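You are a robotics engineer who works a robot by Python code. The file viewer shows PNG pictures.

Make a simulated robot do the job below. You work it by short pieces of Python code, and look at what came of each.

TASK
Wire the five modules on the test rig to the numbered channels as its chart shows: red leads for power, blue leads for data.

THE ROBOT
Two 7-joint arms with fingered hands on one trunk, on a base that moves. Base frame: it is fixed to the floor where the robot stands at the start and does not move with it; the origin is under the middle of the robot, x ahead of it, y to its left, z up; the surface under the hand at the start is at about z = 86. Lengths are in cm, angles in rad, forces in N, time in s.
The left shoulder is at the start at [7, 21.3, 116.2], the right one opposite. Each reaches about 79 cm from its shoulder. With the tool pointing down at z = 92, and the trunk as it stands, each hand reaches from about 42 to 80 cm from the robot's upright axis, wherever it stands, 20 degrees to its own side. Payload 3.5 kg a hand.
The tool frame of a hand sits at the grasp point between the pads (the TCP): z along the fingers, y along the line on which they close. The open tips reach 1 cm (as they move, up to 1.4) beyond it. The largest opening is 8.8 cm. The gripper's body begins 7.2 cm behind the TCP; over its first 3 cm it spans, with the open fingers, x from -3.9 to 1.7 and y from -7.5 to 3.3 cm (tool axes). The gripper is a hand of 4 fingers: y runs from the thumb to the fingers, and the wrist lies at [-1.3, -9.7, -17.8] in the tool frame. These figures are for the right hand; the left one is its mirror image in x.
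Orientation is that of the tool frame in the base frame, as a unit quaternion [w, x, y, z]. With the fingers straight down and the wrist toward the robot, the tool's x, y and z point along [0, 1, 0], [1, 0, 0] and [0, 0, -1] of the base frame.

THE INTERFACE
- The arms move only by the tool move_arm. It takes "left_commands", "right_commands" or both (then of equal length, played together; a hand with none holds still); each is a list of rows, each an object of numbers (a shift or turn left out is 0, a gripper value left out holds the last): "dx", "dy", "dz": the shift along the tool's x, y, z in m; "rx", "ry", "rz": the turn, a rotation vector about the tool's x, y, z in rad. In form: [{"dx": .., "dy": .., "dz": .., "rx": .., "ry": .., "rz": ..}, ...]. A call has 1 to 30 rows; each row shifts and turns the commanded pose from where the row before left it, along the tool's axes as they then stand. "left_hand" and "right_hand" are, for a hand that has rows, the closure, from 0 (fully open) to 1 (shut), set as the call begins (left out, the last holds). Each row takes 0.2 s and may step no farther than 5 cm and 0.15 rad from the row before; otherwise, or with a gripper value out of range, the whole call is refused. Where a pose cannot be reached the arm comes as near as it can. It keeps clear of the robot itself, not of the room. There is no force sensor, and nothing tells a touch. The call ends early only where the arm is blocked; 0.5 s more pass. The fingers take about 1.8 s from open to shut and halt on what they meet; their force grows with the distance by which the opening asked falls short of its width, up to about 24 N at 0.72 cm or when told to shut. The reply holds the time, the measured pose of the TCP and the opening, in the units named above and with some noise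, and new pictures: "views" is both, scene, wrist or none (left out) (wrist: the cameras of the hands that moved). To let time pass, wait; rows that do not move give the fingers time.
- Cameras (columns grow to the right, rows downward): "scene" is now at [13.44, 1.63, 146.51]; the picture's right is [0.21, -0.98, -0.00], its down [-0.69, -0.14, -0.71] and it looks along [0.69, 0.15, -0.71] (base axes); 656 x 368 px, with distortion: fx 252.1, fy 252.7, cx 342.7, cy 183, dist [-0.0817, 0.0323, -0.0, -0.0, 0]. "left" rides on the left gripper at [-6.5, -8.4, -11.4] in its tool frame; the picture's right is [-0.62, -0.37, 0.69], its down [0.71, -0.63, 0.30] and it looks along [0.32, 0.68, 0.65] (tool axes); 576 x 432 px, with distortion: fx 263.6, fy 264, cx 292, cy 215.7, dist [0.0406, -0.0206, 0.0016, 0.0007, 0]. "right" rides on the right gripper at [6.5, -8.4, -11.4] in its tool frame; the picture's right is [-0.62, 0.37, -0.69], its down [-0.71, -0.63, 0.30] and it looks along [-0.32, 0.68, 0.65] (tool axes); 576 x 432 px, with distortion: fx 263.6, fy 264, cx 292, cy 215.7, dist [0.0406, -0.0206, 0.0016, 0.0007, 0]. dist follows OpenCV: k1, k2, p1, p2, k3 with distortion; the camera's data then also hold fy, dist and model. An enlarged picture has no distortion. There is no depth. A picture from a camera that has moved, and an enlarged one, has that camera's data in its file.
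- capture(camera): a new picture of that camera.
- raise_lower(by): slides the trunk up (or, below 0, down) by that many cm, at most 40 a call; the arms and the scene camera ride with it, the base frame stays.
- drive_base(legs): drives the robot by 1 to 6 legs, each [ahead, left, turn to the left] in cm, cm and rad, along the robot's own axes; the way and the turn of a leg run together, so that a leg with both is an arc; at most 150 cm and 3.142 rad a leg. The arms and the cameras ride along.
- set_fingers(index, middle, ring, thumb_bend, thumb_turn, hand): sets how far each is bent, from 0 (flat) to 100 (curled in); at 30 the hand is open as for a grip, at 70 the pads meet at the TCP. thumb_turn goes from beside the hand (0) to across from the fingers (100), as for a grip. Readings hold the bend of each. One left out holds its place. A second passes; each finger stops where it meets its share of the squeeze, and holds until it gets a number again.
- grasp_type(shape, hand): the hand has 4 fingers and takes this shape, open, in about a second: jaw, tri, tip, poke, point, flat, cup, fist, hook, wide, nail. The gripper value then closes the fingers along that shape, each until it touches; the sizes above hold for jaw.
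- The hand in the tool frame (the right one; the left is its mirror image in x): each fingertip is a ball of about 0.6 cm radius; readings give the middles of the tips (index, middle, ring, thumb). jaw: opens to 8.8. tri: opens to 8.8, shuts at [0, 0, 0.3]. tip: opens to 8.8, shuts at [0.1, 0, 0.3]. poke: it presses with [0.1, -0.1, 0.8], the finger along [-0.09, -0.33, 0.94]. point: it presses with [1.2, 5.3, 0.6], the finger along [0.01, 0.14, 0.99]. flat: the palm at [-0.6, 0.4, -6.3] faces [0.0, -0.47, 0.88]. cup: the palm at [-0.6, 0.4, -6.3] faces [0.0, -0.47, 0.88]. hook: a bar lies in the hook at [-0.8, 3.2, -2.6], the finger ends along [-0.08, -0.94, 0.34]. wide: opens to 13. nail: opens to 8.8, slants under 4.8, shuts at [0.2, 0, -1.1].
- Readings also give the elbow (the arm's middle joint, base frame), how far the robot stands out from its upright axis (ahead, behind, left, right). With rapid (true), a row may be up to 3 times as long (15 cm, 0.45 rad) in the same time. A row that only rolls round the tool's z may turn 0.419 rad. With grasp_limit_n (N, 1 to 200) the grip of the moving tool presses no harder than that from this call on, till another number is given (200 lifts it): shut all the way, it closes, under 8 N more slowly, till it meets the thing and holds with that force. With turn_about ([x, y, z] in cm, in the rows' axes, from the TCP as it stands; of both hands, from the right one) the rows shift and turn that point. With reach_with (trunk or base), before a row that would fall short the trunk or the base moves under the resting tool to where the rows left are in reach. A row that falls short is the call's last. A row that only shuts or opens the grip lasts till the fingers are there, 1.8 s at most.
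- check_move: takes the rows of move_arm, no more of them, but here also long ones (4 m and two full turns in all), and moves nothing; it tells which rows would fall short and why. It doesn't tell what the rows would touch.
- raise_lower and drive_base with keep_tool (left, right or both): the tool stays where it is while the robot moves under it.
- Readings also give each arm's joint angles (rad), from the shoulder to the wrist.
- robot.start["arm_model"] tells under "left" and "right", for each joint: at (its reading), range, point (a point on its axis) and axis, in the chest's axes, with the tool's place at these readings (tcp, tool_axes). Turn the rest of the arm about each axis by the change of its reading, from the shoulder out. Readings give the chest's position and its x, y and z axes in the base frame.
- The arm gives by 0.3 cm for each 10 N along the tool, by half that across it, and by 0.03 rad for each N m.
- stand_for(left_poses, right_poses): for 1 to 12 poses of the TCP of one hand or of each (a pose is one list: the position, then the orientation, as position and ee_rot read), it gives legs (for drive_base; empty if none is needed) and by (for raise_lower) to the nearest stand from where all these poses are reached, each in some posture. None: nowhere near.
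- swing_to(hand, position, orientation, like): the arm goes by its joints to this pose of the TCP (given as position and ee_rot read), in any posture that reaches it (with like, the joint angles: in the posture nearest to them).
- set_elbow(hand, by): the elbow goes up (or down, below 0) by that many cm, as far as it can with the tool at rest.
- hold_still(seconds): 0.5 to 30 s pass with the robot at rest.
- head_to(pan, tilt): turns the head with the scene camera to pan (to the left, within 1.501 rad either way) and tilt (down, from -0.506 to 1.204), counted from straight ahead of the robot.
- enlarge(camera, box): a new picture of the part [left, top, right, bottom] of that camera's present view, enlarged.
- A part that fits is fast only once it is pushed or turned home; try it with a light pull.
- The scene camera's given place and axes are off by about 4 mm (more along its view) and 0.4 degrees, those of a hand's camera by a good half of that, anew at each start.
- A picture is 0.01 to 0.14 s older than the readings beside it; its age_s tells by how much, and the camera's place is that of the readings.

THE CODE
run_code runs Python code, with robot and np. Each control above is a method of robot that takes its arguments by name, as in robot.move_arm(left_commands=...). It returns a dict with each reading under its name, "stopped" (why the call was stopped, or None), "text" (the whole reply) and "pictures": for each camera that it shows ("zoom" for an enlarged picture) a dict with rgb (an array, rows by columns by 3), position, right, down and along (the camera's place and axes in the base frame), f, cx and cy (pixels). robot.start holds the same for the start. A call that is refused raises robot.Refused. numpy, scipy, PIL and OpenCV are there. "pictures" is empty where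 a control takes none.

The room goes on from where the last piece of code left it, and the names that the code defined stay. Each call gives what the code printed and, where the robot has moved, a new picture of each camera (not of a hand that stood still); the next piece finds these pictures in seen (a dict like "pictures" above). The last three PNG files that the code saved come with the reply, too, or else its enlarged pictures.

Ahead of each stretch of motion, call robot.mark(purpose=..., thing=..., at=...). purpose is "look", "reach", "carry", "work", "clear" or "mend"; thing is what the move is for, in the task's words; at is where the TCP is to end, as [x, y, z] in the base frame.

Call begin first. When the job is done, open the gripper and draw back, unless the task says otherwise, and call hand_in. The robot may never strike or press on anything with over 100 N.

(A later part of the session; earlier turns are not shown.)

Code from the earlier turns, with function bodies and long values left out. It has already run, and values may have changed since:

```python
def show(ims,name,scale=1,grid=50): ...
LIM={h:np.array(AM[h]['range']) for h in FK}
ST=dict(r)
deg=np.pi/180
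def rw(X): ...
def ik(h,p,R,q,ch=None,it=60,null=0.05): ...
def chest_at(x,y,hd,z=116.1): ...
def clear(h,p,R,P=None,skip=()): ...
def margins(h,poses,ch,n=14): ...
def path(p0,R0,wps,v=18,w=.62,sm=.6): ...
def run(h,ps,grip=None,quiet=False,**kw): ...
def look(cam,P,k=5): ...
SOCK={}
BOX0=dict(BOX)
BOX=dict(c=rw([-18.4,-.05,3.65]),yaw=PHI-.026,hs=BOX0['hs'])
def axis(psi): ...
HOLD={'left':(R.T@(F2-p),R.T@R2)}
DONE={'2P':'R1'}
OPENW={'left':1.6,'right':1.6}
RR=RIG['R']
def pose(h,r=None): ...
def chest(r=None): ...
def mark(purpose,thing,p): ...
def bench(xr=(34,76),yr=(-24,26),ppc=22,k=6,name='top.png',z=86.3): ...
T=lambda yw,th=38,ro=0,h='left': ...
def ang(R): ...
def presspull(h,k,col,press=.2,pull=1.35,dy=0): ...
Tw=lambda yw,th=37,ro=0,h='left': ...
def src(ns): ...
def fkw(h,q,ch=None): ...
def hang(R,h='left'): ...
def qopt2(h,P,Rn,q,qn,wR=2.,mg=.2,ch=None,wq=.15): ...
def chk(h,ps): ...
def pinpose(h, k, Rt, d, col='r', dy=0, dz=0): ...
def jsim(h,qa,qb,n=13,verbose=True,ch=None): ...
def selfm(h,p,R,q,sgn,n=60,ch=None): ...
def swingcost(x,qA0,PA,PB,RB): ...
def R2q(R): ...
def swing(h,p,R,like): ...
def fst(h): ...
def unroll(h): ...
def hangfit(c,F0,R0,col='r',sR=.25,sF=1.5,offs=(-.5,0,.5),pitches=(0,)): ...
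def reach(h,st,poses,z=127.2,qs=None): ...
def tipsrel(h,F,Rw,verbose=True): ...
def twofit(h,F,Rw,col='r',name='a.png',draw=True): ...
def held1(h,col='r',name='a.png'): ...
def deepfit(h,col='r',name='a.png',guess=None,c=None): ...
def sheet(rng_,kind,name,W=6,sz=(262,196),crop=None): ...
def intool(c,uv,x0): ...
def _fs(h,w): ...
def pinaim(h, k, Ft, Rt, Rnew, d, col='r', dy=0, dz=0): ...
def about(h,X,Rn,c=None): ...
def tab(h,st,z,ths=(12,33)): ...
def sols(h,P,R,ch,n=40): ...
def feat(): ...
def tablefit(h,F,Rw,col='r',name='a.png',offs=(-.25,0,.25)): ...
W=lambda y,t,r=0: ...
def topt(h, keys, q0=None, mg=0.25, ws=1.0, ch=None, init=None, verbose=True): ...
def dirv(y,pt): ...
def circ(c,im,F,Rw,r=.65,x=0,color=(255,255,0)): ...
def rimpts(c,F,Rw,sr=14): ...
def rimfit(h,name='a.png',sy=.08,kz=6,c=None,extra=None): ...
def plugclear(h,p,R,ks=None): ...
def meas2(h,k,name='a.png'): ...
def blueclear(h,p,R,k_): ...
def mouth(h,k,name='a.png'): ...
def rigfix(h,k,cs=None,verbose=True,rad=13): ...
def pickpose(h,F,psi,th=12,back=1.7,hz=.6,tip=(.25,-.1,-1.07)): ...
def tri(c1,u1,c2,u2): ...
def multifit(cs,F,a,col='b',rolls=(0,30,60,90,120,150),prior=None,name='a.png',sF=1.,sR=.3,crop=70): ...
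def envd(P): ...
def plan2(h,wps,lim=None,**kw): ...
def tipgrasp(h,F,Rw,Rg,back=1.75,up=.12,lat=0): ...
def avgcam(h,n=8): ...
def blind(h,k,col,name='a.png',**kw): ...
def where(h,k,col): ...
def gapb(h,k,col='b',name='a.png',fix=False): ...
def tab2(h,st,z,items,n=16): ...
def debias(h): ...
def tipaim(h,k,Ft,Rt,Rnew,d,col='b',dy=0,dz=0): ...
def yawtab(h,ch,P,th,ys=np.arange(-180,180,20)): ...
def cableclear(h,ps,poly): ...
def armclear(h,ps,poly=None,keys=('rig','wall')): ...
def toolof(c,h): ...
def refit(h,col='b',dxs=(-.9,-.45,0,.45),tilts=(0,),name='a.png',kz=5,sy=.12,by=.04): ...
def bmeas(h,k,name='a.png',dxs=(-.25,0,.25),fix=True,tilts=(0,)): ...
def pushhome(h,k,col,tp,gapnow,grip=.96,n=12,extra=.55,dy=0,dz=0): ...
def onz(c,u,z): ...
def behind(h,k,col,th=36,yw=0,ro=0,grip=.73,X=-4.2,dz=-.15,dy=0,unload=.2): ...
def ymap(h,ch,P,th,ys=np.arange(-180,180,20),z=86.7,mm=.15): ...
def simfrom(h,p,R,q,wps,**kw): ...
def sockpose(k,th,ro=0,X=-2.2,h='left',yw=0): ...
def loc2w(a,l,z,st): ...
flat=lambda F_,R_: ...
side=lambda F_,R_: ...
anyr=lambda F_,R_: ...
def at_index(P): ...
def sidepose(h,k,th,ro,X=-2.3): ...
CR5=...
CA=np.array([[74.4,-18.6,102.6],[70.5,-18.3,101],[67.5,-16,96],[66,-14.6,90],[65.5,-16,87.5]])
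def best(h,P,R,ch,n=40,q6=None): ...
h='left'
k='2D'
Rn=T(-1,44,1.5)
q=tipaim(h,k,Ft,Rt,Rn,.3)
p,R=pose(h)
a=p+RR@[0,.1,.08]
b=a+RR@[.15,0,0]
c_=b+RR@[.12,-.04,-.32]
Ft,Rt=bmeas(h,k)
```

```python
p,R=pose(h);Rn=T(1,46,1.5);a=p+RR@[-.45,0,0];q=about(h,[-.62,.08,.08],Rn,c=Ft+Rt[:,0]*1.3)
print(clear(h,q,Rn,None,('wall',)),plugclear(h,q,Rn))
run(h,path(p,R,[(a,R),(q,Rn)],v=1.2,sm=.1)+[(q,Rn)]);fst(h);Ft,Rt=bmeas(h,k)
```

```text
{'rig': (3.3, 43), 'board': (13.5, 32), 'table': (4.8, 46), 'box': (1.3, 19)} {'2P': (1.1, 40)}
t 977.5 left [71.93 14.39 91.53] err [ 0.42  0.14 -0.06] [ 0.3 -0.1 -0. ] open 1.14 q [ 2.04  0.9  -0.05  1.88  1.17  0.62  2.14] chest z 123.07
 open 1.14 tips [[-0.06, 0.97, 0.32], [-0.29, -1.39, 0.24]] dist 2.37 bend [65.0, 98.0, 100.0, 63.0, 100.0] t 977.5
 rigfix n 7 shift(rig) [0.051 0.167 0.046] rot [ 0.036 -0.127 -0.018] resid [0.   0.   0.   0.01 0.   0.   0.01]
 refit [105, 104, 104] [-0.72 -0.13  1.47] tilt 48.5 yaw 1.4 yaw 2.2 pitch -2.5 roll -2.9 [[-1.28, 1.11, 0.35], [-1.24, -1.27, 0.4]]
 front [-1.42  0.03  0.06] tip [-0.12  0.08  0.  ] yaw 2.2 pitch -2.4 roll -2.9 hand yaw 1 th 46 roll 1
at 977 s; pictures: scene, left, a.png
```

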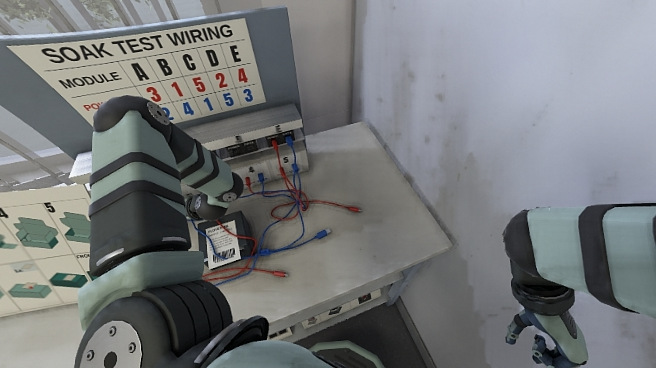

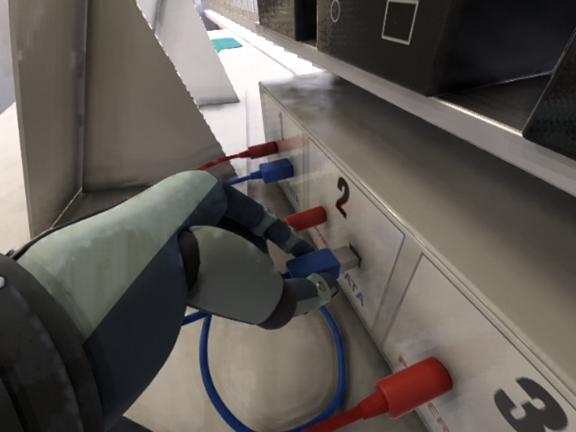

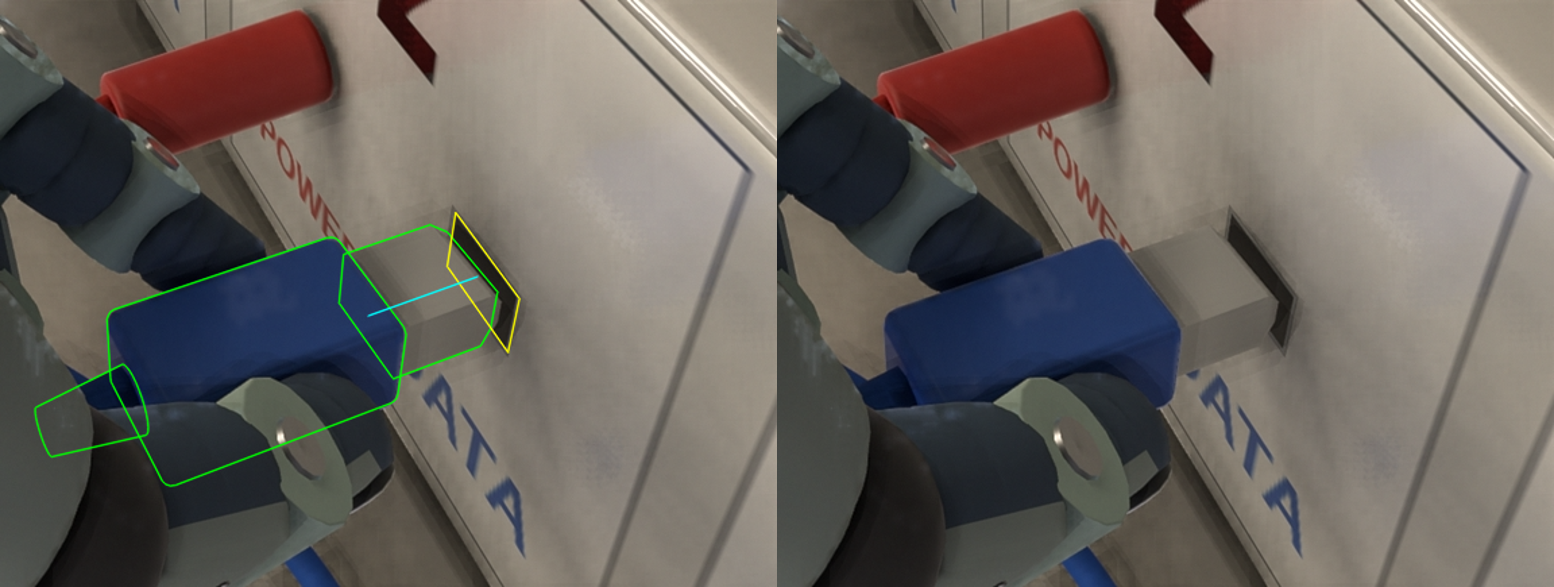

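```python
p,R=pose(h);a=p+RR@[.05,-.04,0];q=p+RR@[1.1,-.05,-.05]
run(h,path(p,R,[(a,R),(q,R)],v=1.1,sm=.2)+[(q,R)],grip=1.0,grasp_limit_n=10);fst(h)
F,Rw,tp=gapb(h,k,'b',fix=True)
```

```text
t 979.3 left [72.71 14.43 91.59] err [-0.32 -0.02  0.11] [-0.3  0.3 -0.1] open 1.05 q [ 2.05  0.9  -0.05  1.84  1.15  0.6   2.09] chest z 123.03
 open 1.05 tips [[0.0, 1.05, 0.45], [-0.03, -1.38, 0.16]] dist 2.45 bend [65.0, 100.0, 100.0, 63.0, 100.0] t 979.3
 GAP 0.86 [ 0.09 -0.02] yaw 1.5 pitch -5.9 roll -0.0 edges 90 tips [[-1.88, 1.12, 0.36], [-2.02, -1.31, 0.52]] mid [-1.95 -0.1   0.44] open 1.05 hand yaw 1 th 46 roll 1 camX -5.9
at 979 s; pictures: scene, left, a.png
```

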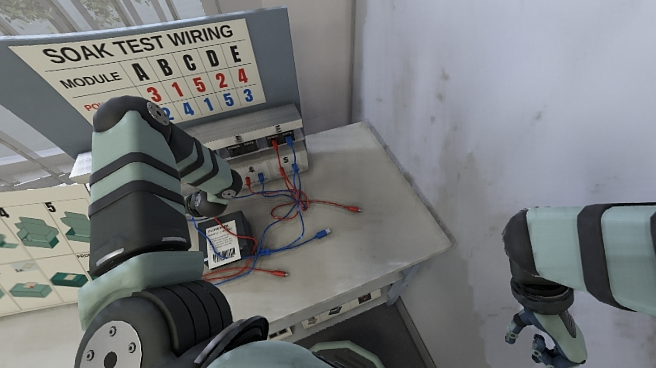

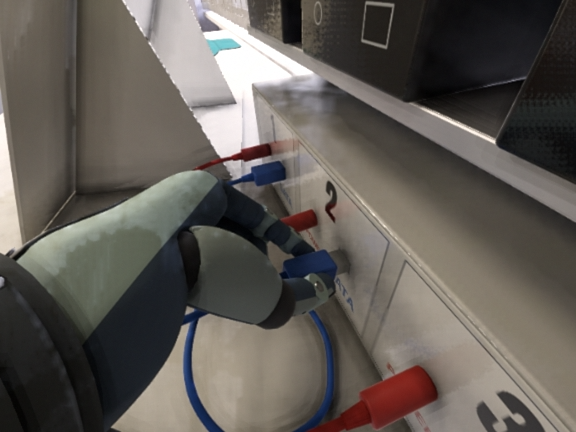

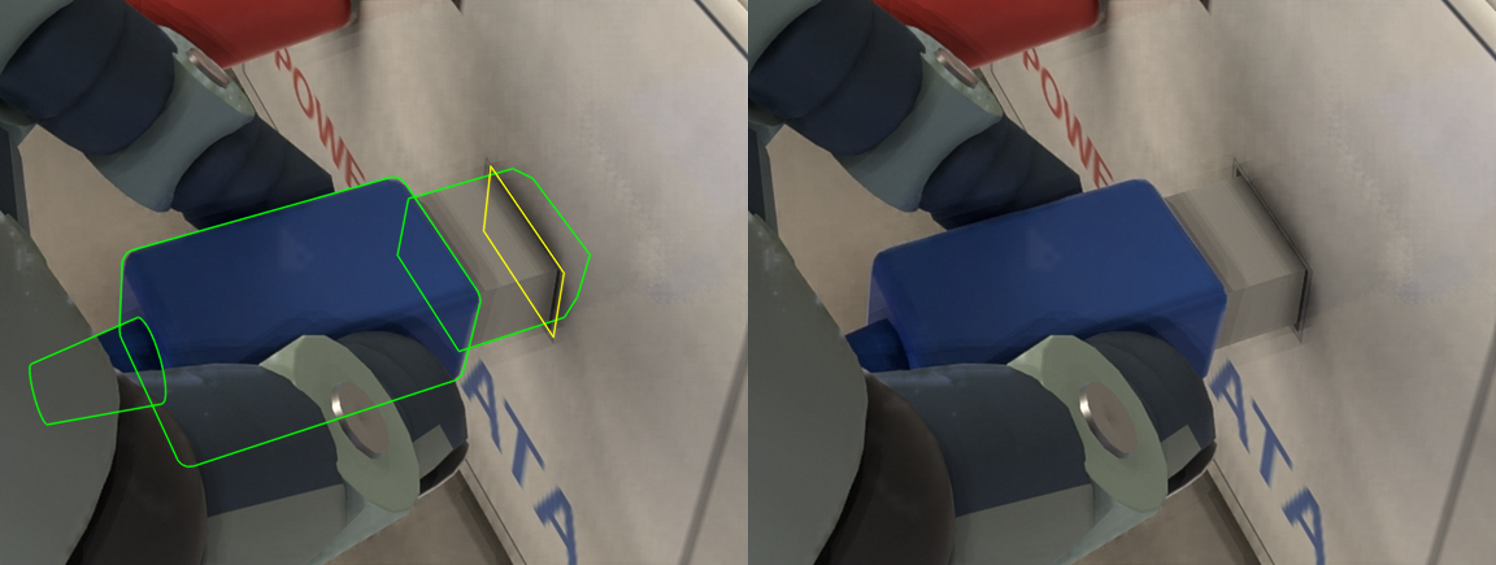

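```python
p,R=pose(h);a=p+RR@[0.03,.02,-.26];q=a+RR@[.35,0,-.04]
run(h,path(p,R,[(a,R),(q,R)],v=.8,sm=.2)+[(q,R)],grip=1.0,grasp_limit_n=12);fst(h)
F,Rw,tp=gapb(h,k,'b',fix=True)
```

```text
t 980.8 left [72.95 14.49 91.27] err [-0.14  0.   -0.02] [0.2 0.1 0.2] open 1.04 q [ 2.03  0.9  -0.04  1.82  1.13  0.59  2.08] chest z 123.03
 open 1.04 tips [[-0.11, 1.04, 0.3], [-0.06, -1.31, 0.18]] dist 2.35 bend [66.0, 100.0, 100.0, 63.0, 100.0] t 980.8
 GAP 0.53 [ 0.1  -0.16] yaw 1.9 pitch -0.4 roll -0.7 edges 87 tips [[-1.75, 1.21, 0.06], [-1.84, -1.14, 0.05]] mid [-1.8   0.03  0.05] open 1.04 hand yaw 1 th 46 roll 1 camX -5.6
at 981 s; pictures: scene, left, a.png
```

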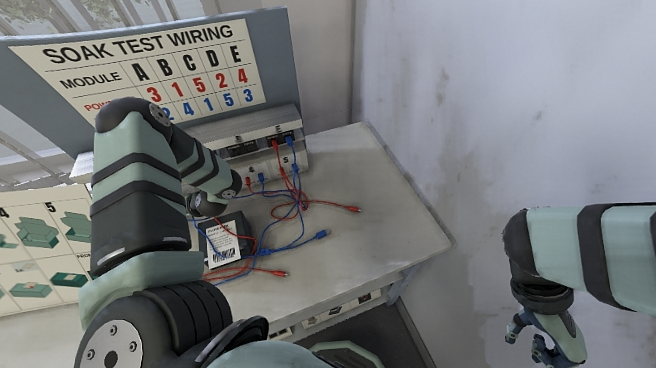

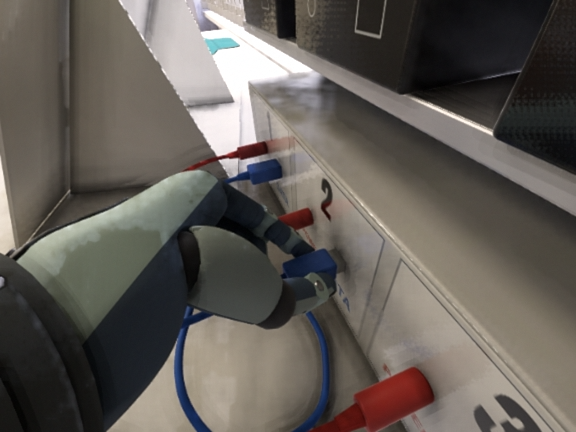

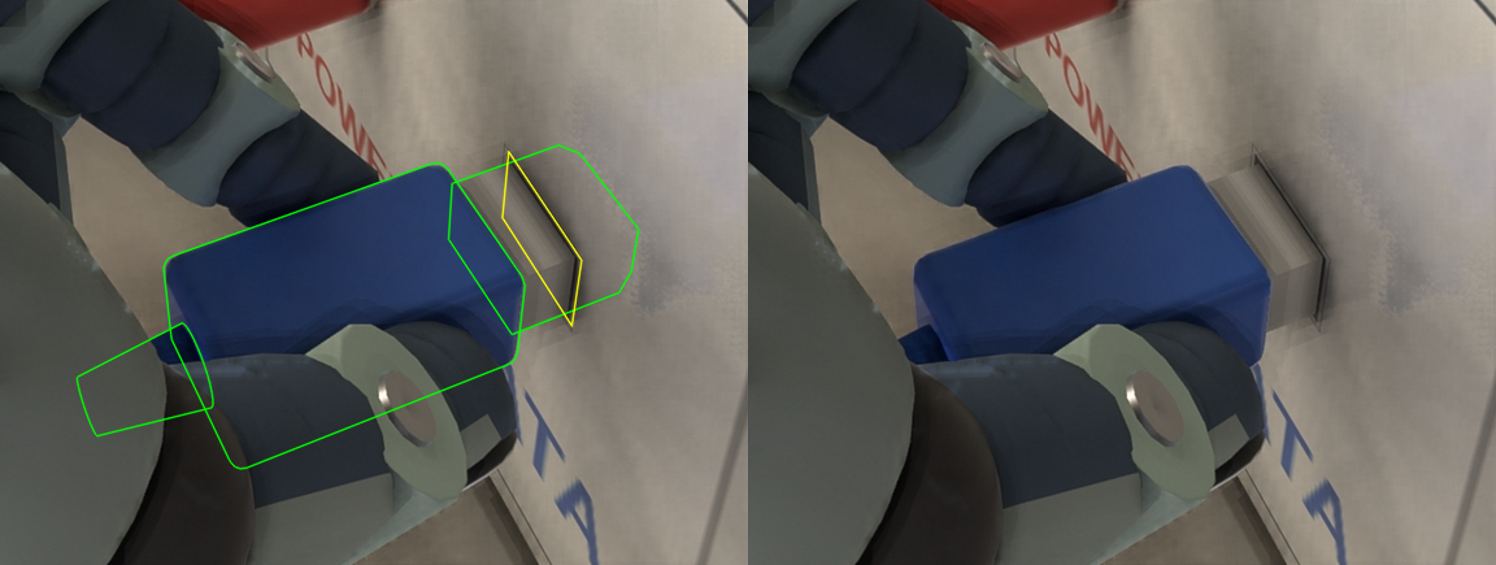

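```python
F,Rw,tp=behind(h,k,'b',th=38,dz=-.08,dy=-.05,unload=.3)
```

```text
{'rig': (4.0, 36), 'board': (12.9, 32), 'table': (4.7, 46), 'box': (2.0, 31)} {'2P': (1.2, 40)}
t 982.8 left [70.82 14.09 91.18] err [ 0.39 -0.07  0.02] [-0.   0.   0.1] open 2.31 q [ 2.18  0.93 -0.12  1.91  1.09  0.53  1.94] chest z 123.04
 open 2.31 tips [[-0.05, 1.83, 0.43], [0.06, -2.0, 0.23]] dist 3.84 bend [58.0, 93.0, 95.0, 59.0, 100.0] t 982.8
 GAP 0.54 [ 0.04 -0.09] yaw 3.8 pitch -1.9 roll -0.1 edges 156 tips [[-3.81, 1.83, -0.18], [-4.02, -2.0, -0.1]] mid [-3.92 -0.09 -0.14] open 2.31 hand yaw -0 th 38 roll 0 camX -6.3
at 983 s; pictures: scene, left, a.png
```

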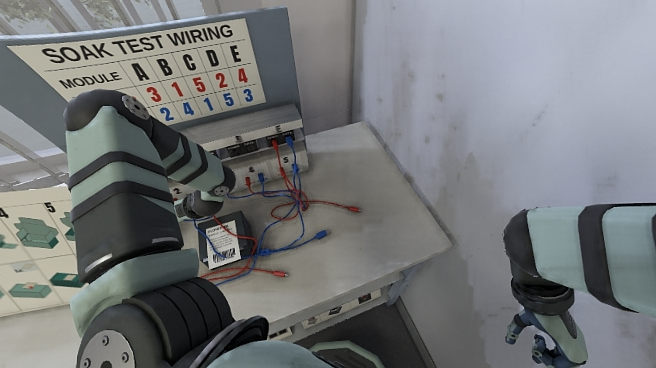

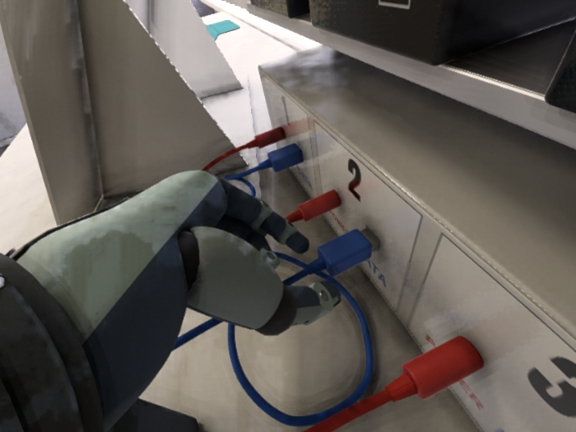

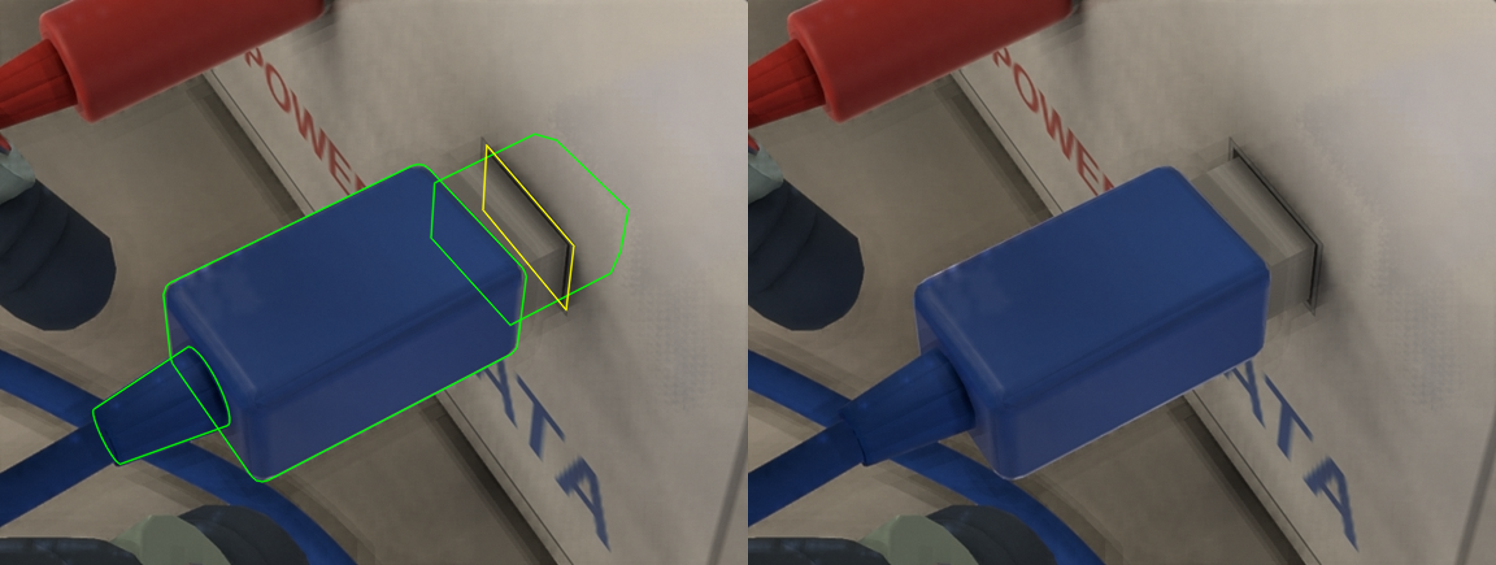

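```python
p,R=pose(h);a=p+RR@[0,0.03,.15];b=a+RR@[1.35,0,0]
run(h,[(a,R)]*4+path(a,R,[(b,R)],v=1.3,sm=.2)+[(b,R)],grip=.96,grasp_limit_n=12);fst(h);F,Rw,tp=gapb(h,k,'b',fix=True)
```

```text
t 985.7 left [71.53 14.41 91.3 ] err [-0.63  0.15 -0.03] [-0.3  0.4 -0.1] open 0.3 q [ 2.18  0.94 -0.13  1.87  1.07  0.5   1.89] chest z 123.12
 open 0.3 tips [[-0.15, 0.5, 0.38], [0.11, -1.0, 0.23]] dist 1.53 bend [69.0, 97.0, 98.0, 67.0, 100.0] t 985.7
 GAP -0.04 [ 0.09 -0.12] yaw 0.6 pitch -2.3 roll 0.3 edges 142 tips [[-3.1, 0.65, -0.03], [-3.39, -0.85, -0.07]] mid [-3.25 -0.1  -0.05] open 0.3 hand yaw 0 th 38 roll 0 camX -5.3
at 986 s; pictures: scene, left, a.png
```

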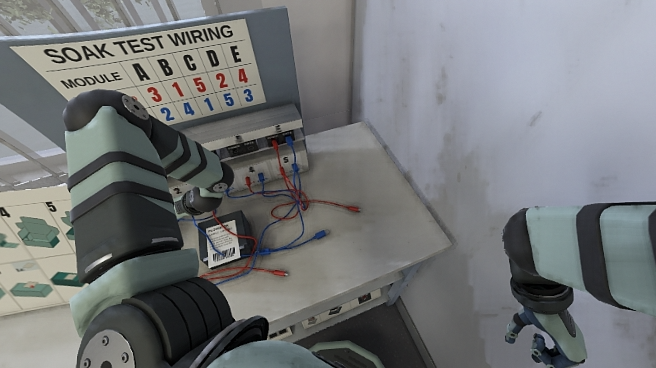

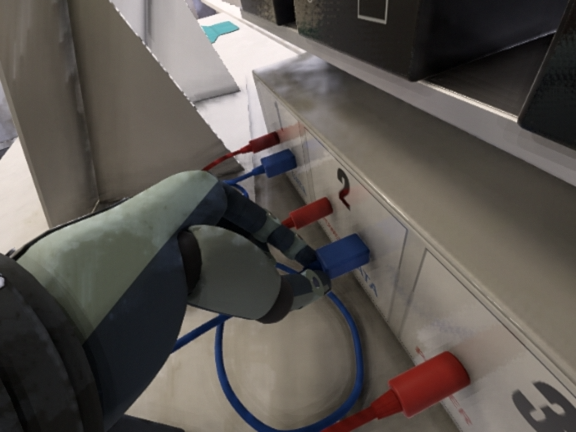

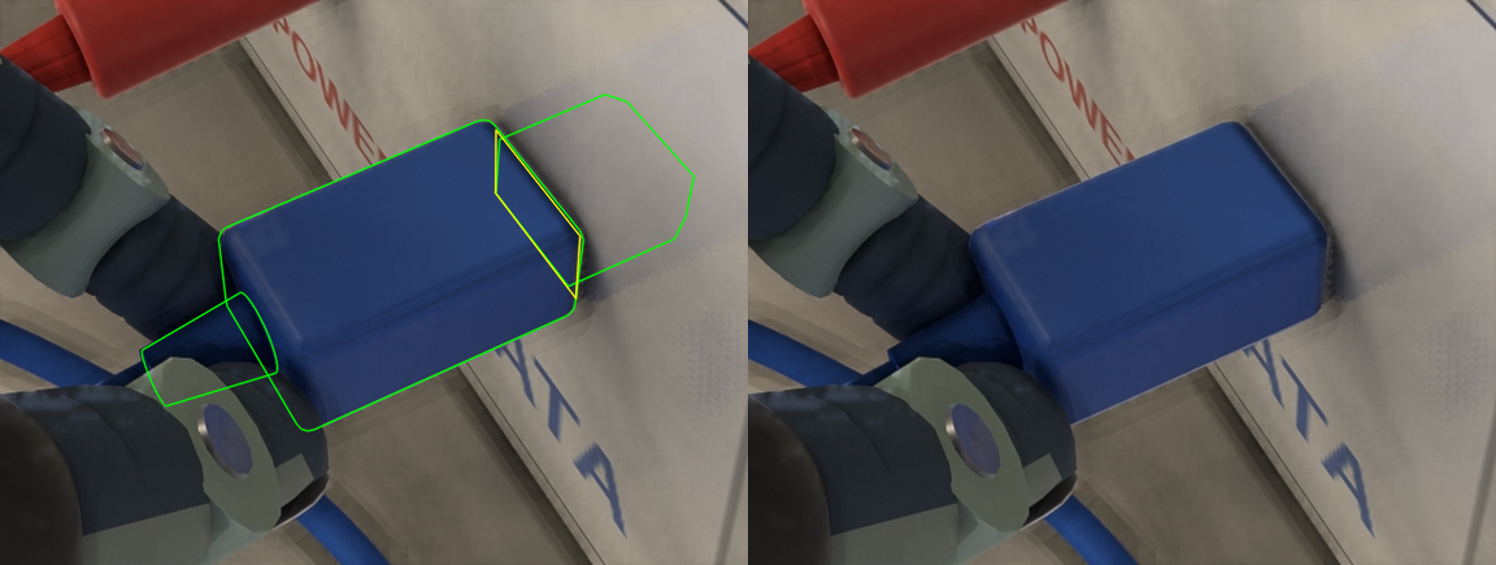

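```python
F,Rw,x=presspull(h,k,'b',press=.15,pull=1.55);fst(h)
c5=look('scene',[[54,-22,86.6]],8)
F5,R5_=multifit([c5],np.array([54.3,-23.3,86.65]),axis(-82*deg),prior=anyr,name='b.png')
cs=bench((36,80),(-40,20),ppc=16,name='top.png')
```

```text
t 987.6 left [70.73 14.17 91.2 ] err [ 0.59 -0.1  -0.1 ] [ 0.3 -0.5  0.1] open 0.16 q [ 2.18  0.93 -0.13  1.92  1.09  0.54  1.94] chest z 122.89
 GAP -0.03 [ 0.03 -0.06] yaw 0.8 pitch 0.3 roll -0.3 edges 151 tips [[-3.84, 0.72, -0.0], [-4.05, -0.87, 0.01]] mid [-3.95 -0.07  0.01] open 0.16
 open 0.16 tips [[-0.16, 0.62, 0.42], [-0.01, -0.97, 0.28]] dist 1.60 bend [67.0, 94.0, 96.0, 68.0, 100.0] t 987.6
  65 [ 53.6  -22.45  86.78] yaw -79 pitch 2 roll 68
  62 [ 53.59 -22.44  86.78] yaw -79 pitch 2 roll 68
  56 [ 53.61 -22.41  86.75] yaw -78 pitch -0 roll 53
at 988 s; pictures: scene, left, a.png, b.png, top.png
```

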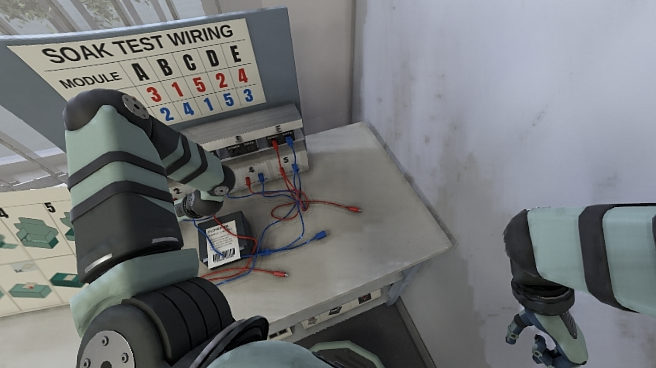

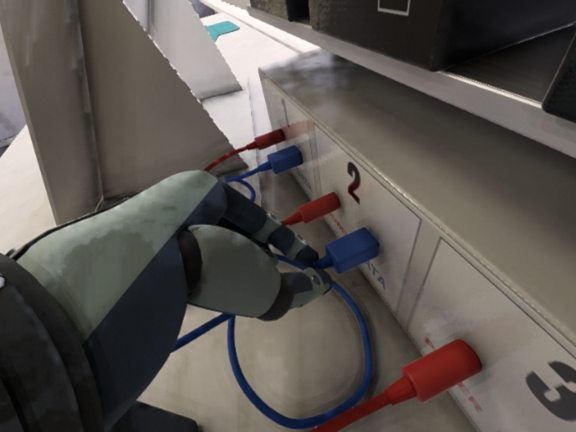

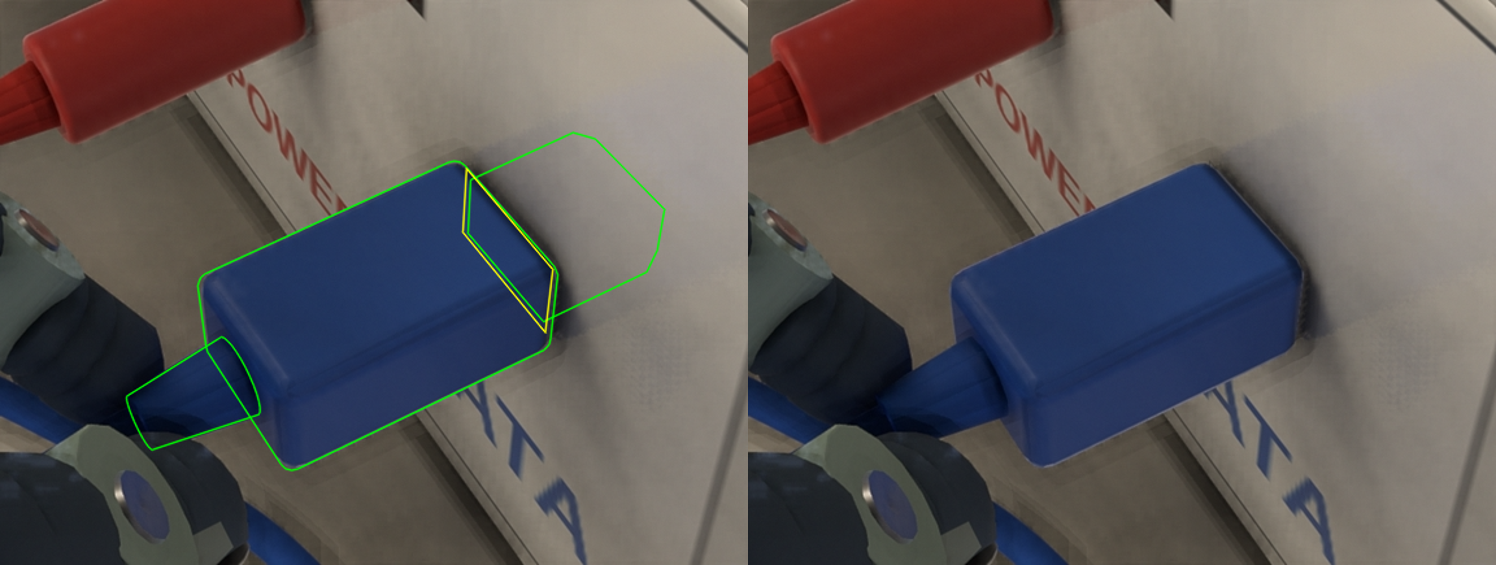

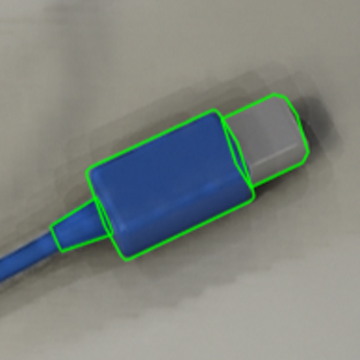

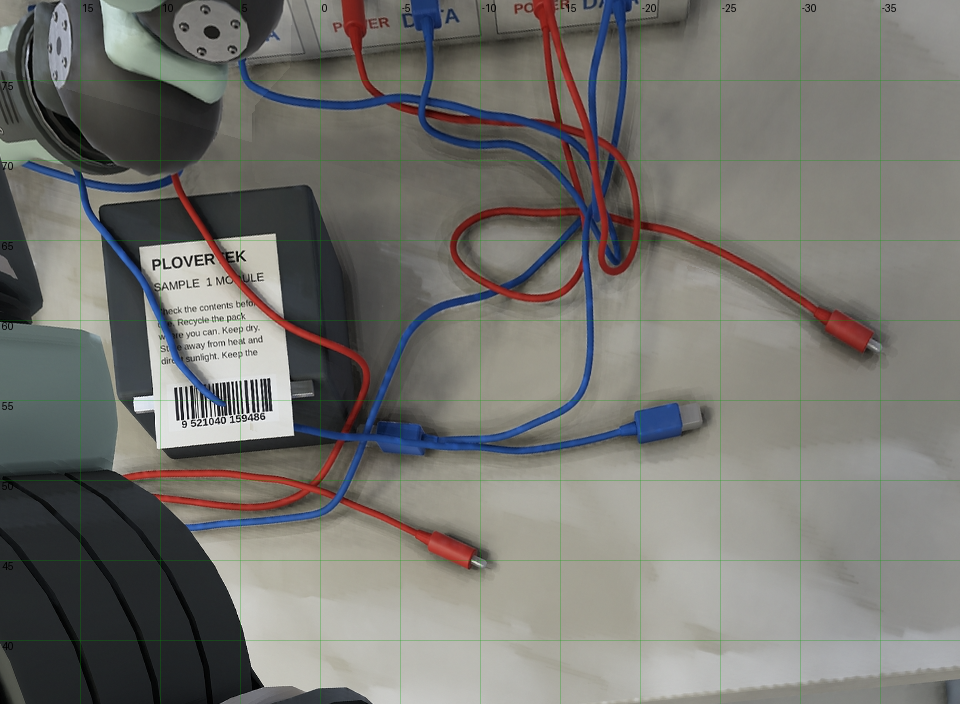

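```python
DONE['2D']='B5'
UP8=['AP','AD','BP','BD','CP','CD','DP','DD'];ALLU=UP8+['EP','ED']
OW=dict(OPENW)
def cfgclear(hh,k_,th,ro,yw=0,Xs=(-4.0,-1.9),w=3.0,tip=(0,0,.3)):
    OPENW[hh]=w;Rg=T(yw,th,ro,hh);o={};e={}
    for X in Xs:
        q_=rw(SOCK[k_]+[X,0,0])-Rg@np.array(tip)
        for kk,v in plugclear(hh,q_,Rg,[a for a in list(SOCK) if a!=k_]).items(): o[kk]=min(o.get(kk,9),v[0])
        for kk,v in clear(hh,q_,Rg,None,('wall',)).items(): e[kk]=min(e.get(kk,99),v[0])
    OPENW[hh]=OW[hh];return {a:b for a,b in o.items() if b<1.0},{a:b for a,b in e.items() if b<2.5}
for hh,ro in (('right',90),('left',-90),('left',0),('right',0)):
    for th in (25,35,45,55):
        print(hh,ro,th,'| D:',*cfgclear(hh,'CD',th,ro),'| P:',*cfgclear(hh,'CP',th,ro,w=2.5))
print({k_:rw(SOCK[k_]).round(1) for k_ in ALLU})
```

```text
right 90 25 | D: {'DP': -0.6} {'rig': 1.2} | P: {'CD': 0.4} {'rig': 1.2}
right 90 35 | D: {'DP': 0.4} {'rig': 1.8} | P: {'CD': 0.6} {'rig': 1.8}
right 90 45 | D: {} {'rig': 2.0} | P: {} {'rig': 2.0}
right 90 55 | D: {} {'rig': 2.2} | P: {} {'rig': 2.2}
left -90 25 | D: {'CP': 0.5} {'rig': 1.2} | P: {'BD': -0.8} {'rig': 1.2, 'board': -1.2}
left -90 35 | D: {'CP': 0.7} {'rig': 1.8} | P: {'BD': 0.3} {'rig': 1.8, 'board': 1.6}
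left -90 45 | D: {} {'rig': 2.0} | P: {} {'rig': 2.0, 'board': 2.2}
left -90 55 | D: {} {'rig': 2.2} | P: {} {'rig': 2.2}
left 0 25 | D: {'CP': 0.7} {'rig': 1.6} | P: {'CD': 0.3} {'rig': 1.6}
left 0 35 | D: {'CP': 0.6} {'rig': 1.8} | P: {'CD': 0.3} {'rig': 1.8}
left 0 45 | D: {'CP': 0.5} {'rig': 2.0} | P: {'CD': 0.2} {'rig': 2.0}
left 0 55 | D: {'CP': 0.4} {'rig': 2.2} | P: {'CD': 0.1} {'rig': 2.2}
right 0 25 | D: {'CP': 0.3} {'rig': 1.6} | P: {'CD': 0.7} {'rig': 1.6}
right 0 35 | D: {'CP': 0.2} {'rig': 1.8} | P: {'CD': 0.6} {'rig': 1.8}
right 0 45 | D: {'CP': 0.1} {'rig': 2.0} | P: {'CD': 0.5} {'rig': 2.0}
right 0 55 | D: {'CP': 0.0} {'rig': 2.2} | P: {'CD': 0.3} {'rig': 2.2}
{'AP': array([ 73.3,  29.8, 102.6]), 'AD': array([ 73.8,  25.6, 102.6]), 'BP': array([ 74.5,  18.8, 102.6]), 'BD': array([ 74.9,  14.6, 102.6]), 'CP': array([ 75.6,   7.9, 102.6]), 'CD': array([ 76. ,   3.7, 102.6]), 'DP': array([ 76.7,  -3.1, 102.6]), 'DD': array([ 77.1,  -7.2, 102.6]), 'EP': array([ 77.8, -14. , 102.6]), 'ED': array([ 78.2, -18.2, 102.6])}
at 988 s; pictures: none, as the robot has not moved
```

```python
def ins(hh,k_,th,ro,yw=0,X=-2.5):
    Rg=T(yw,th,ro,hh);return rw(SOCK[k_]+[X,0,0])-Rg@np.array([0,0,.3]),Rg
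def pk(hh,P,psi,th): return np.array([*P,86.8])-axis(psi*deg)*1.6,Tw(psi,th,0,hh)
PK=dict(B5b=((53.6,-22.4),-79,35),P4=((52.5,-3),88,35),B4b=((62.5,23.2),113,8),B1b=((48,14),75,35),R3a=((44.5,-9.5),-118,12),R2b=((49.5,17.5),72,12),R4a=((58.5,-34),-118,12))
for hh in ('right','left'):
  for hd in (-.75,-.4,0,.4,.8):
    for z in (116,126):
        it={n:pk(hh,*v) for n,v in PK.items()}
        ch=chest_at(8,-10,hd,z);m=margins(hh,list(it.values()),ch,n=14)
        ro=90 if hh=='right' else -90
        it2={k_+'r':ins(hh,k_,42,ro) for k_ in UP8};it2.update({k_+'0':ins(hh,k_,30,0) for k_ in UP8});m2=margins(hh,list(it2.values()),ch,n=14)
        print(hh,hd,z,' '.join('%s(%.2f)'%(a,b) for a,b in zip(it,m) if b>.08),'|',' '.join('%s(%.1f)'%(a,b) for a,b in zip(it2,m2) if b>.12))
```

```text
right -0.75 116  | 
right -0.75 126 P4(0.08) | 
right -0.4 116 P4(0.46) | 
right -0.4 126 P4(0.46) | 
right 0 116 P4(0.46) B1b(0.30) R3a(0.28) R4a(0.34) | BDr(0.2) CPr(0.4) CDr(0.6) DPr(0.7) DDr(0.9)
right 0 126 P4(0.67) B1b(0.29) R3a(0.14) R4a(0.16) | BDr(0.1) CPr(0.4) CDr(0.5) DPr(0.7) DDr(0.8)
right 0.4 116 B5b(0.16) P4(0.14) B4b(0.31) B1b(0.29) R3a(0.66) R4a(0.72) | APr(0.3) ADr(0.5) BPr(0.7) BDr(0.9) CPr(0.9) CDr(0.8) DPr(0.7) DDr(0.7) DD0(0.2)
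right 0.4 126 B5b(0.19) P4(0.41) B4b(0.19) B1b(0.52) R3a(0.66) R2b(0.29) R4a(0.68) | APr(0.3) ADr(0.5) BPr(0.7) BDr(0.9) CPr(1.0) CDr(0.9) DPr(0.8) DDr(0.8) CP0(0.1) DD0(0.2)
right 0.8 116 B5b(0.33) B4b(0.67) B1b(0.14) R3a(0.39) R2b(0.24) R4a(0.45) | APr(0.7) ADr(0.7) BPr(0.7) BDr(0.6) CPr(0.5) CDr(0.5) DPr(0.5) DDr(0.5) CP0(0.2) CD0(0.3) DP0(0.5) DD0(0.4)
right 0.8 126 B5b(0.43) P4(0.25) B4b(0.80) B1b(0.33) R3a(0.57) R2b(0.22) R4a(0.45) | APr(1.0) ADr(1.0) BPr(0.8) BDr(0.7) CPr(0.6) CDr(0.6) DPr(0.6) DDr(0.6) BD0(0.2) CP0(0.3) CD0(0.4) DP0(0.5) DD0(0.5)
left -0.75 116 P4(0.48) B1b(0.11) R2b(0.32) R4a(0.56) | APr(0.4) ADr(0.3) BPr(0.2) BDr(0.2) CPr(0.3) CDr(0.4) DPr(0.4) DDr(0.4) AP0(0.6) AD0(0.5) BP0(0.5) BD0(0.5) CP0(0.4) CD0(0.4) DP0(0.5) DD0(0.5)
left -0.75 126 B5b(0.33) P4(0.53) B1b(0.27) R2b(0.47) R4a(0.74) | APr(0.6) ADr(0.5) BPr(0.5) BDr(0.5) CPr(0.5) CDr(0.5) DPr(0.5) DDr(0.5) AP0(0.6) AD0(0.6) BP0(0.5) BD0(0.5) CP0(0.6) CD0(0.6) DP0(0.5) DD0(0.5)
left -0.4 116 B5b(0.30) P4(0.12) B1b(0.10) R2b(0.43) R4a(0.52) | APr(0.6) ADr(0.7) BPr(0.7) BDr(0.7) CPr(0.6) CDr(0.6) DPr(0.6) DDr(0.6) AP0(0.5) AD0(0.4) BP0(0.5) BD0(0.5) CP0(0.4) CD0(0.4) DP0(0.3) DD0(0.1)
left -0.4 126 B5b(0.54) P4(0.16) R3a(0.17) R2b(0.39) R4a(0.70) | APr(0.8) ADr(0.8) BPr(0.8) BDr(0.8) CPr(0.7) CDr(0.7) DPr(0.7) DDr(0.7) AP0(0.6) AD0(0.7) BP0(0.5) BD0(0.6) CP0(0.4) CD0(0.4) DP0(0.3) DD0(0.2)
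left 0 116 B5b(0.48) B1b(0.19) R3a(0.23) R2b(0.41) R4a(0.11) | APr(0.9) ADr(0.9) BPr(1.0) BDr(0.9) CPr(0.9) CDr(0.9) DPr(0.9) DDr(0.9) AP0(0.5) AD0(0.4) BP0(0.4) BD0(0.3)
left 0 126 B5b(0.67) B1b(0.15) R3a(0.42) R2b(0.39) | APr(1.1) ADr(1.2) BPr(1.1) BDr(1.0) CPr(1.0) CDr(1.0) DPr(1.0) DDr(0.9) AP0(0.6) AD0(0.5) BP0(0.4) BD0(0.3) CP0(0.2) DP0(0.2)
left 0.4 116 B5b(0.19) R3a(0.57) | APr(0.6) ADr(0.8) BPr(0.7) BDr(0.7) CPr(0.6) CDr(0.5) DPr(0.4) DDr(0.2) AP0(0.3) AD0(0.3) BP0(0.2)
left 0.4 126 B5b(0.24) R3a(0.62) | ADr(0.6) BPr(0.7) BDr(0.7) CPr(0.6) CDr(0.5) DPr(0.3) DDr(0.2) AP0(0.3) AD0(0.3) BP0(0.2)
left 0.8 116 R3a(0.13) | 
left 0.8 126 R3a(0.19) |
at 988 s; pictures: none, as the robot has not moved
```

```python
print(BOX,BOX0)
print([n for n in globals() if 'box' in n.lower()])
for yw in (-45,-25,-5,6,20):
    print(yw,[(th,[round(best('left',np.array([x_,3.8,90]),Tw(yw,th),chest())[0],2) for x_ in (50.5,58)]) for th in (10,20,30)])
chR=chest_at(8,-9,.7,126)
for yw in (-25,-5,6,20,45):
    print('R',yw,[(th,[round(best('right',np.array([x_,3.8,90]),Tw(yw,th,0,'right'),chR)[0],2) for x_ in (50.5,58)]) for th in (10,20,30,45)])
```

```text
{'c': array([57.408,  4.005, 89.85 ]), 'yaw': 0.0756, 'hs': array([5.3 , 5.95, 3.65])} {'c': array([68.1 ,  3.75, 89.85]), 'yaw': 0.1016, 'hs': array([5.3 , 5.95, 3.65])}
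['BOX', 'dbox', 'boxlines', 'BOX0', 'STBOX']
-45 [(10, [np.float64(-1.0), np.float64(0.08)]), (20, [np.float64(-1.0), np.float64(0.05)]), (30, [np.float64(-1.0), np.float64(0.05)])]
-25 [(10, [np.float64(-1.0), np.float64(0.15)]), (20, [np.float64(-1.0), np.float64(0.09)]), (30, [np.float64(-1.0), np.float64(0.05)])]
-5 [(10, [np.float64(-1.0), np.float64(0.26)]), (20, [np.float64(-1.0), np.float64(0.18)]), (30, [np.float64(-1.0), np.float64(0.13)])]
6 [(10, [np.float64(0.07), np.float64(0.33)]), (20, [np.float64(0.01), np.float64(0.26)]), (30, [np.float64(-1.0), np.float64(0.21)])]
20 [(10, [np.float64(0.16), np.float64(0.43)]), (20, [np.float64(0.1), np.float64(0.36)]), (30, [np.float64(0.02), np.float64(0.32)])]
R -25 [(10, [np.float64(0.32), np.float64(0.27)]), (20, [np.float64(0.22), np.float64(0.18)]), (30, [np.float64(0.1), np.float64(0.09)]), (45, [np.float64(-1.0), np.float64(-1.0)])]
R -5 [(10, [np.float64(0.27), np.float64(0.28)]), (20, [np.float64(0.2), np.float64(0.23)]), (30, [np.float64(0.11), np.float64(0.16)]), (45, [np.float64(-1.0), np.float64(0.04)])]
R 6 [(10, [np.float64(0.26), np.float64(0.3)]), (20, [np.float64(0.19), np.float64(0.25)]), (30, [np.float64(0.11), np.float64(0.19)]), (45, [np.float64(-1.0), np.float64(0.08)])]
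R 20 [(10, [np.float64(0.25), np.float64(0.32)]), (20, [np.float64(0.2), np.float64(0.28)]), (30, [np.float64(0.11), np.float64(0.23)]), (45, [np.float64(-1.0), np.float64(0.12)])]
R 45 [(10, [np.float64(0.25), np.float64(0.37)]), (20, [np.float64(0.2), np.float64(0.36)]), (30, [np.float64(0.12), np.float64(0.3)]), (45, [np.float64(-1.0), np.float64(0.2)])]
at 988 s; pictures: none, as the robot has not moved
```

```python
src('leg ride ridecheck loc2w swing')
def simch(h,ch,p,R,q,wps,pr=True,**kw):
    ps=path(p,R,wps,**kw);o=[];worst={}
    for p_,R_ in ps:
        q,e,P=ik(h,p_,R_,q,ch,it=25,null=.1);m=np.minimum(q-LIM[h][:,0],LIM[h][:,1]-q);o.append('%.2f/%d%s'%(m.min(),m.argmin(),'!' if e>.2 else ''))
        for k_,v in clear(h,p_,R_,P).items(): worst[k_]=min(worst.get(k_,99),v[0])
    if pr: print(' '.join(o),q.round(2),worst)
    return ps,q
print(LIM['right'].round(2).tolist(),ST['right_joint angles'],pose('right')[0],hang(pose('right')[1],'right'))
Wr=lambda yw,th=35,ro=0:Tw(yw,th,ro,'right')
for st in ((8,-8,.6),(8,-8,.75)):
    ch=chest_at(*st,126);c0=chest();pr_,Rr_=pose('right');p0=ch[0]+ch[1]@(c0[1].T@(pr_-c0[0]));R0=ch[1]@c0[1].T@Rr_
    print(st,p0.round(1),hang(R0,'right'))
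    pp,Rp=pk('right',*PK['B5b'])
    ps_,q1=simch('right',ch,p0,R0,np.array(ST['right_joint angles']),[(pp+[0,0,6],Rp),(pp,Rp)])
    pi_,Ri_=ins('right','AD',40,90,X=-4)
    ps_,q2=simch('right',ch,pp,Rp,q1,[(pp+[0,0,6],Rp),((56,-10,99),Wr(-35,35,20)),((62,8,102),Wr(0,38,60)),(pi_,Ri_)])
```

```text
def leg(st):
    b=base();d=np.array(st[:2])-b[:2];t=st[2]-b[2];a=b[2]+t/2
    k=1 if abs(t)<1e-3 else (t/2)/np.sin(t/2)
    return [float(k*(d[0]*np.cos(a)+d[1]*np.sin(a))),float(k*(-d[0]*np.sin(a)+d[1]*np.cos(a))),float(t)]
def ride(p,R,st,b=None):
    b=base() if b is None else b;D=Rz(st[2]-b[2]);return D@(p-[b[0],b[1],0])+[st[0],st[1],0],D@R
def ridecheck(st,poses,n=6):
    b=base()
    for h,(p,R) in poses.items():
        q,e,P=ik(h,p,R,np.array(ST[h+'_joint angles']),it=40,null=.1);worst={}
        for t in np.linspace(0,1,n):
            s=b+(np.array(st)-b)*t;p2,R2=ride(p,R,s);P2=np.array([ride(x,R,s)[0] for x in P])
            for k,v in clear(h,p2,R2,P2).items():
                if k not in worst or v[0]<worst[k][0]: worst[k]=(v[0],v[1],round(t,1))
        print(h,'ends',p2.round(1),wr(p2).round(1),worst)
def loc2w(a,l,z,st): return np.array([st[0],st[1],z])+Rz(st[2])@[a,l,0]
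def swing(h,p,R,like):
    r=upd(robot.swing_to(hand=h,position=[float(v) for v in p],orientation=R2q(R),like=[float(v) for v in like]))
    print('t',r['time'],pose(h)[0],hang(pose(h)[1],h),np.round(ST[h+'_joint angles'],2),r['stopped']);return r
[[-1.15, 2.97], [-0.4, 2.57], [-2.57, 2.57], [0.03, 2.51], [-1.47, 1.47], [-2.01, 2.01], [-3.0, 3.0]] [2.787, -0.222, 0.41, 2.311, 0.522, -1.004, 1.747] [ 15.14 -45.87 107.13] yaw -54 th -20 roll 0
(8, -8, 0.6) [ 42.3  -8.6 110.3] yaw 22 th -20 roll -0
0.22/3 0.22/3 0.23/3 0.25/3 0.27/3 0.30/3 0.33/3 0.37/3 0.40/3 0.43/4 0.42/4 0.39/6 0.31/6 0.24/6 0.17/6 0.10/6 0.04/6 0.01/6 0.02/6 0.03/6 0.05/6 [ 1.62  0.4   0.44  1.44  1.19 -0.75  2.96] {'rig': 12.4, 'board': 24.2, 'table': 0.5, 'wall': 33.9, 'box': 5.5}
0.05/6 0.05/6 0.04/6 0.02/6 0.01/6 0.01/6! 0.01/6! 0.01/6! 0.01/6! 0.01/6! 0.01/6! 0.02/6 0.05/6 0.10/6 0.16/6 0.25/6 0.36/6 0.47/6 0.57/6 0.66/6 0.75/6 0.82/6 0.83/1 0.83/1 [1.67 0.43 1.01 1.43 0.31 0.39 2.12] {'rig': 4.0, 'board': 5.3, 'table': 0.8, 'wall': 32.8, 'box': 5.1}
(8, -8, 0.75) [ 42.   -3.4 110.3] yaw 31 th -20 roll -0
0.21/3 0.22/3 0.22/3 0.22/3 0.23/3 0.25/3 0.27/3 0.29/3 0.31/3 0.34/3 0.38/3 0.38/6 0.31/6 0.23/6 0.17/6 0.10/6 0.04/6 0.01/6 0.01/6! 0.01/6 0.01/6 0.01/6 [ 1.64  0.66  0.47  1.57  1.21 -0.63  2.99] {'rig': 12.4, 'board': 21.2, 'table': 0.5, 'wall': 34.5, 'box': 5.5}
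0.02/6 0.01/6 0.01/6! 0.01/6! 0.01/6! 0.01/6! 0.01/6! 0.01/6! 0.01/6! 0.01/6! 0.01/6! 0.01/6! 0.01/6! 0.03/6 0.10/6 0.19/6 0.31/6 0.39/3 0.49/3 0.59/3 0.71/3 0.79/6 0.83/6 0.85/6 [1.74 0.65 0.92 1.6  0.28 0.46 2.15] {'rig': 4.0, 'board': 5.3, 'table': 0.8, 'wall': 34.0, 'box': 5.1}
at 988 s; pictures: none, as the robot has not moved
```

```python
for st in ((8,-8,.45),(8,-8,.6),(8,-8,.75),(8,-8,.9)):
  for z in (120,128):
    ch=chest_at(*st,z);o=[]
    for psi in (-79,-68):
      for th in (25,35):
        pp,Rp=pk('right',PK['B5b'][0],psi,th);m,q,P=best('right',pp,Rp,ch,n=60,q6=1);m2,q2,P2=best('right',pp,Rp,ch,n=60,q6=-1)
        o.append('%d/%d: %.2f|%.2f'%(psi,th,m,m2))
    print(st,z,' '.join(o),q.round(2),P[3].round(0),q2.round(2),P2[3].round(0))
```

```text
(8, -8, 0.45) 120 -79/25: 0.18|0.22 -79/35: 0.13|0.17 -68/25: 0.22|0.09 -68/35: 0.16|0.07 [ 1.78  0.18  0.47  1.56  1.3  -0.74  2.84] [ 51. -15. 124.] [ 1.91 -0.33 -0.29  1.72  0.02 -0.98 -2.82] [ 44.  -4. 127.]
(8, -8, 0.45) 128 -79/25: 0.24|0.27 -79/35: 0.19|0.19 -68/25: 0.28|0.18 -68/35: 0.20|0.09 [ 1.53  0.12  0.45  1.3   1.26 -0.69  2.8 ] [ 51. -13. 124.] [ 1.64 -0.31 -0.36  1.5  -0.06 -0.95 -2.71] [ 46.  -4. 127.]
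(8, -8, 0.6) 120 -79/25: 0.12|0.31 -79/35: 0.07|0.29 -68/25: 0.19|0.16 -68/35: 0.05|0.19 [ 1.84  0.39  0.41  1.74  1.22 -0.67  2.95] [ 54. -14. 125.] [ 1.91 -0.21 -0.38  1.85 -0.03 -0.87 -2.81] [ 46.  -1. 127.]
(8, -8, 0.6) 128 -79/25: 0.19|0.38 -79/35: 0.11|0.33 -68/25: 0.23|0.24 -68/35: 0.13|0.23 [ 1.55  0.38  0.52  1.46  1.27 -0.56  2.88] [ 54. -13. 125.] [ 1.65 -0.17 -0.39  1.63 -0.09 -0.84 -2.71] [ 48.  -1. 128.]
(8, -8, 0.75) 120 -79/25: 0.11|0.34 -79/35: 0.01|0.37 -68/25: 0.13|0.20 -68/35: 0.01|0.22 [ 1.89  0.64  0.37  1.86  1.24 -0.57  2.99] [ 56. -14. 125.] [ 1.82 -0.18 -0.63  1.94 -0.32 -0.75 -2.74] [ 46.   4. 125.]
(8, -8, 0.75) 128 -79/25: 0.18|0.42 -79/35: 0.07|0.43 -68/25: 0.20|0.29 -68/35: 0.09|0.32 [ 1.53  0.66  0.59  1.58  1.3  -0.44  2.91] [ 57. -14. 125.] [ 1.62 -0.07 -0.5   1.73 -0.21 -0.73 -2.68] [ 49.   2. 127.]
(8, -8, 0.9) 120 -79/25: 0.13|0.38 -79/35: -1.00|0.41 -68/25: 0.15|0.22 -68/35: -1.00|0.26 [ 1.64 -0.15 -0.92  2.01 -0.64 -0.62 -2.69] [ 45.   9. 121.] [ 1.67 -0.14 -0.89  2.01 -0.59 -0.63 -2.71] [ 46.   9. 121.]
(8, -8, 0.9) 128 -79/25: 0.18|0.50 -79/35: 0.06|0.49 -68/25: 0.19|0.33 -68/35: 0.06|0.39 [ 1.54  0.89  0.56  1.69  1.27 -0.36  2.94] [ 58. -14. 125.] [ 1.52 -0.01 -0.7   1.8  -0.47 -0.6  -2.61] [ 48.   7. 124.]
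at 988 s; pictures: none, as the robot has not moved
```

```python
c1=look('scene',[[67,-16,87]],9);c2=look('scene',[[69,-14,91]],4.5);show([c1],'a.png',scale=2.2);show([c2],'b.png',scale=2.2)
print(CR5.round(1).tolist(),CA.round(1).tolist())
```

```text
[[74.0, -14.4, 102.6], [70.5, -15.1, 101.5], [67.0, -17.7, 98.5], [64.3, -19.6, 94.0], [63.0, -19.6, 89.5], [66.0, -19.5, 89.0], [71.0, -17.8, 89.0]] [[74.4, -18.6, 102.6], [70.5, -18.3, 101.0], [67.5, -16.0, 96.0], [66.0, -14.6, 90.0], [65.5, -16.0, 87.5]]
at 988 s; pictures: a.png, b.png
```

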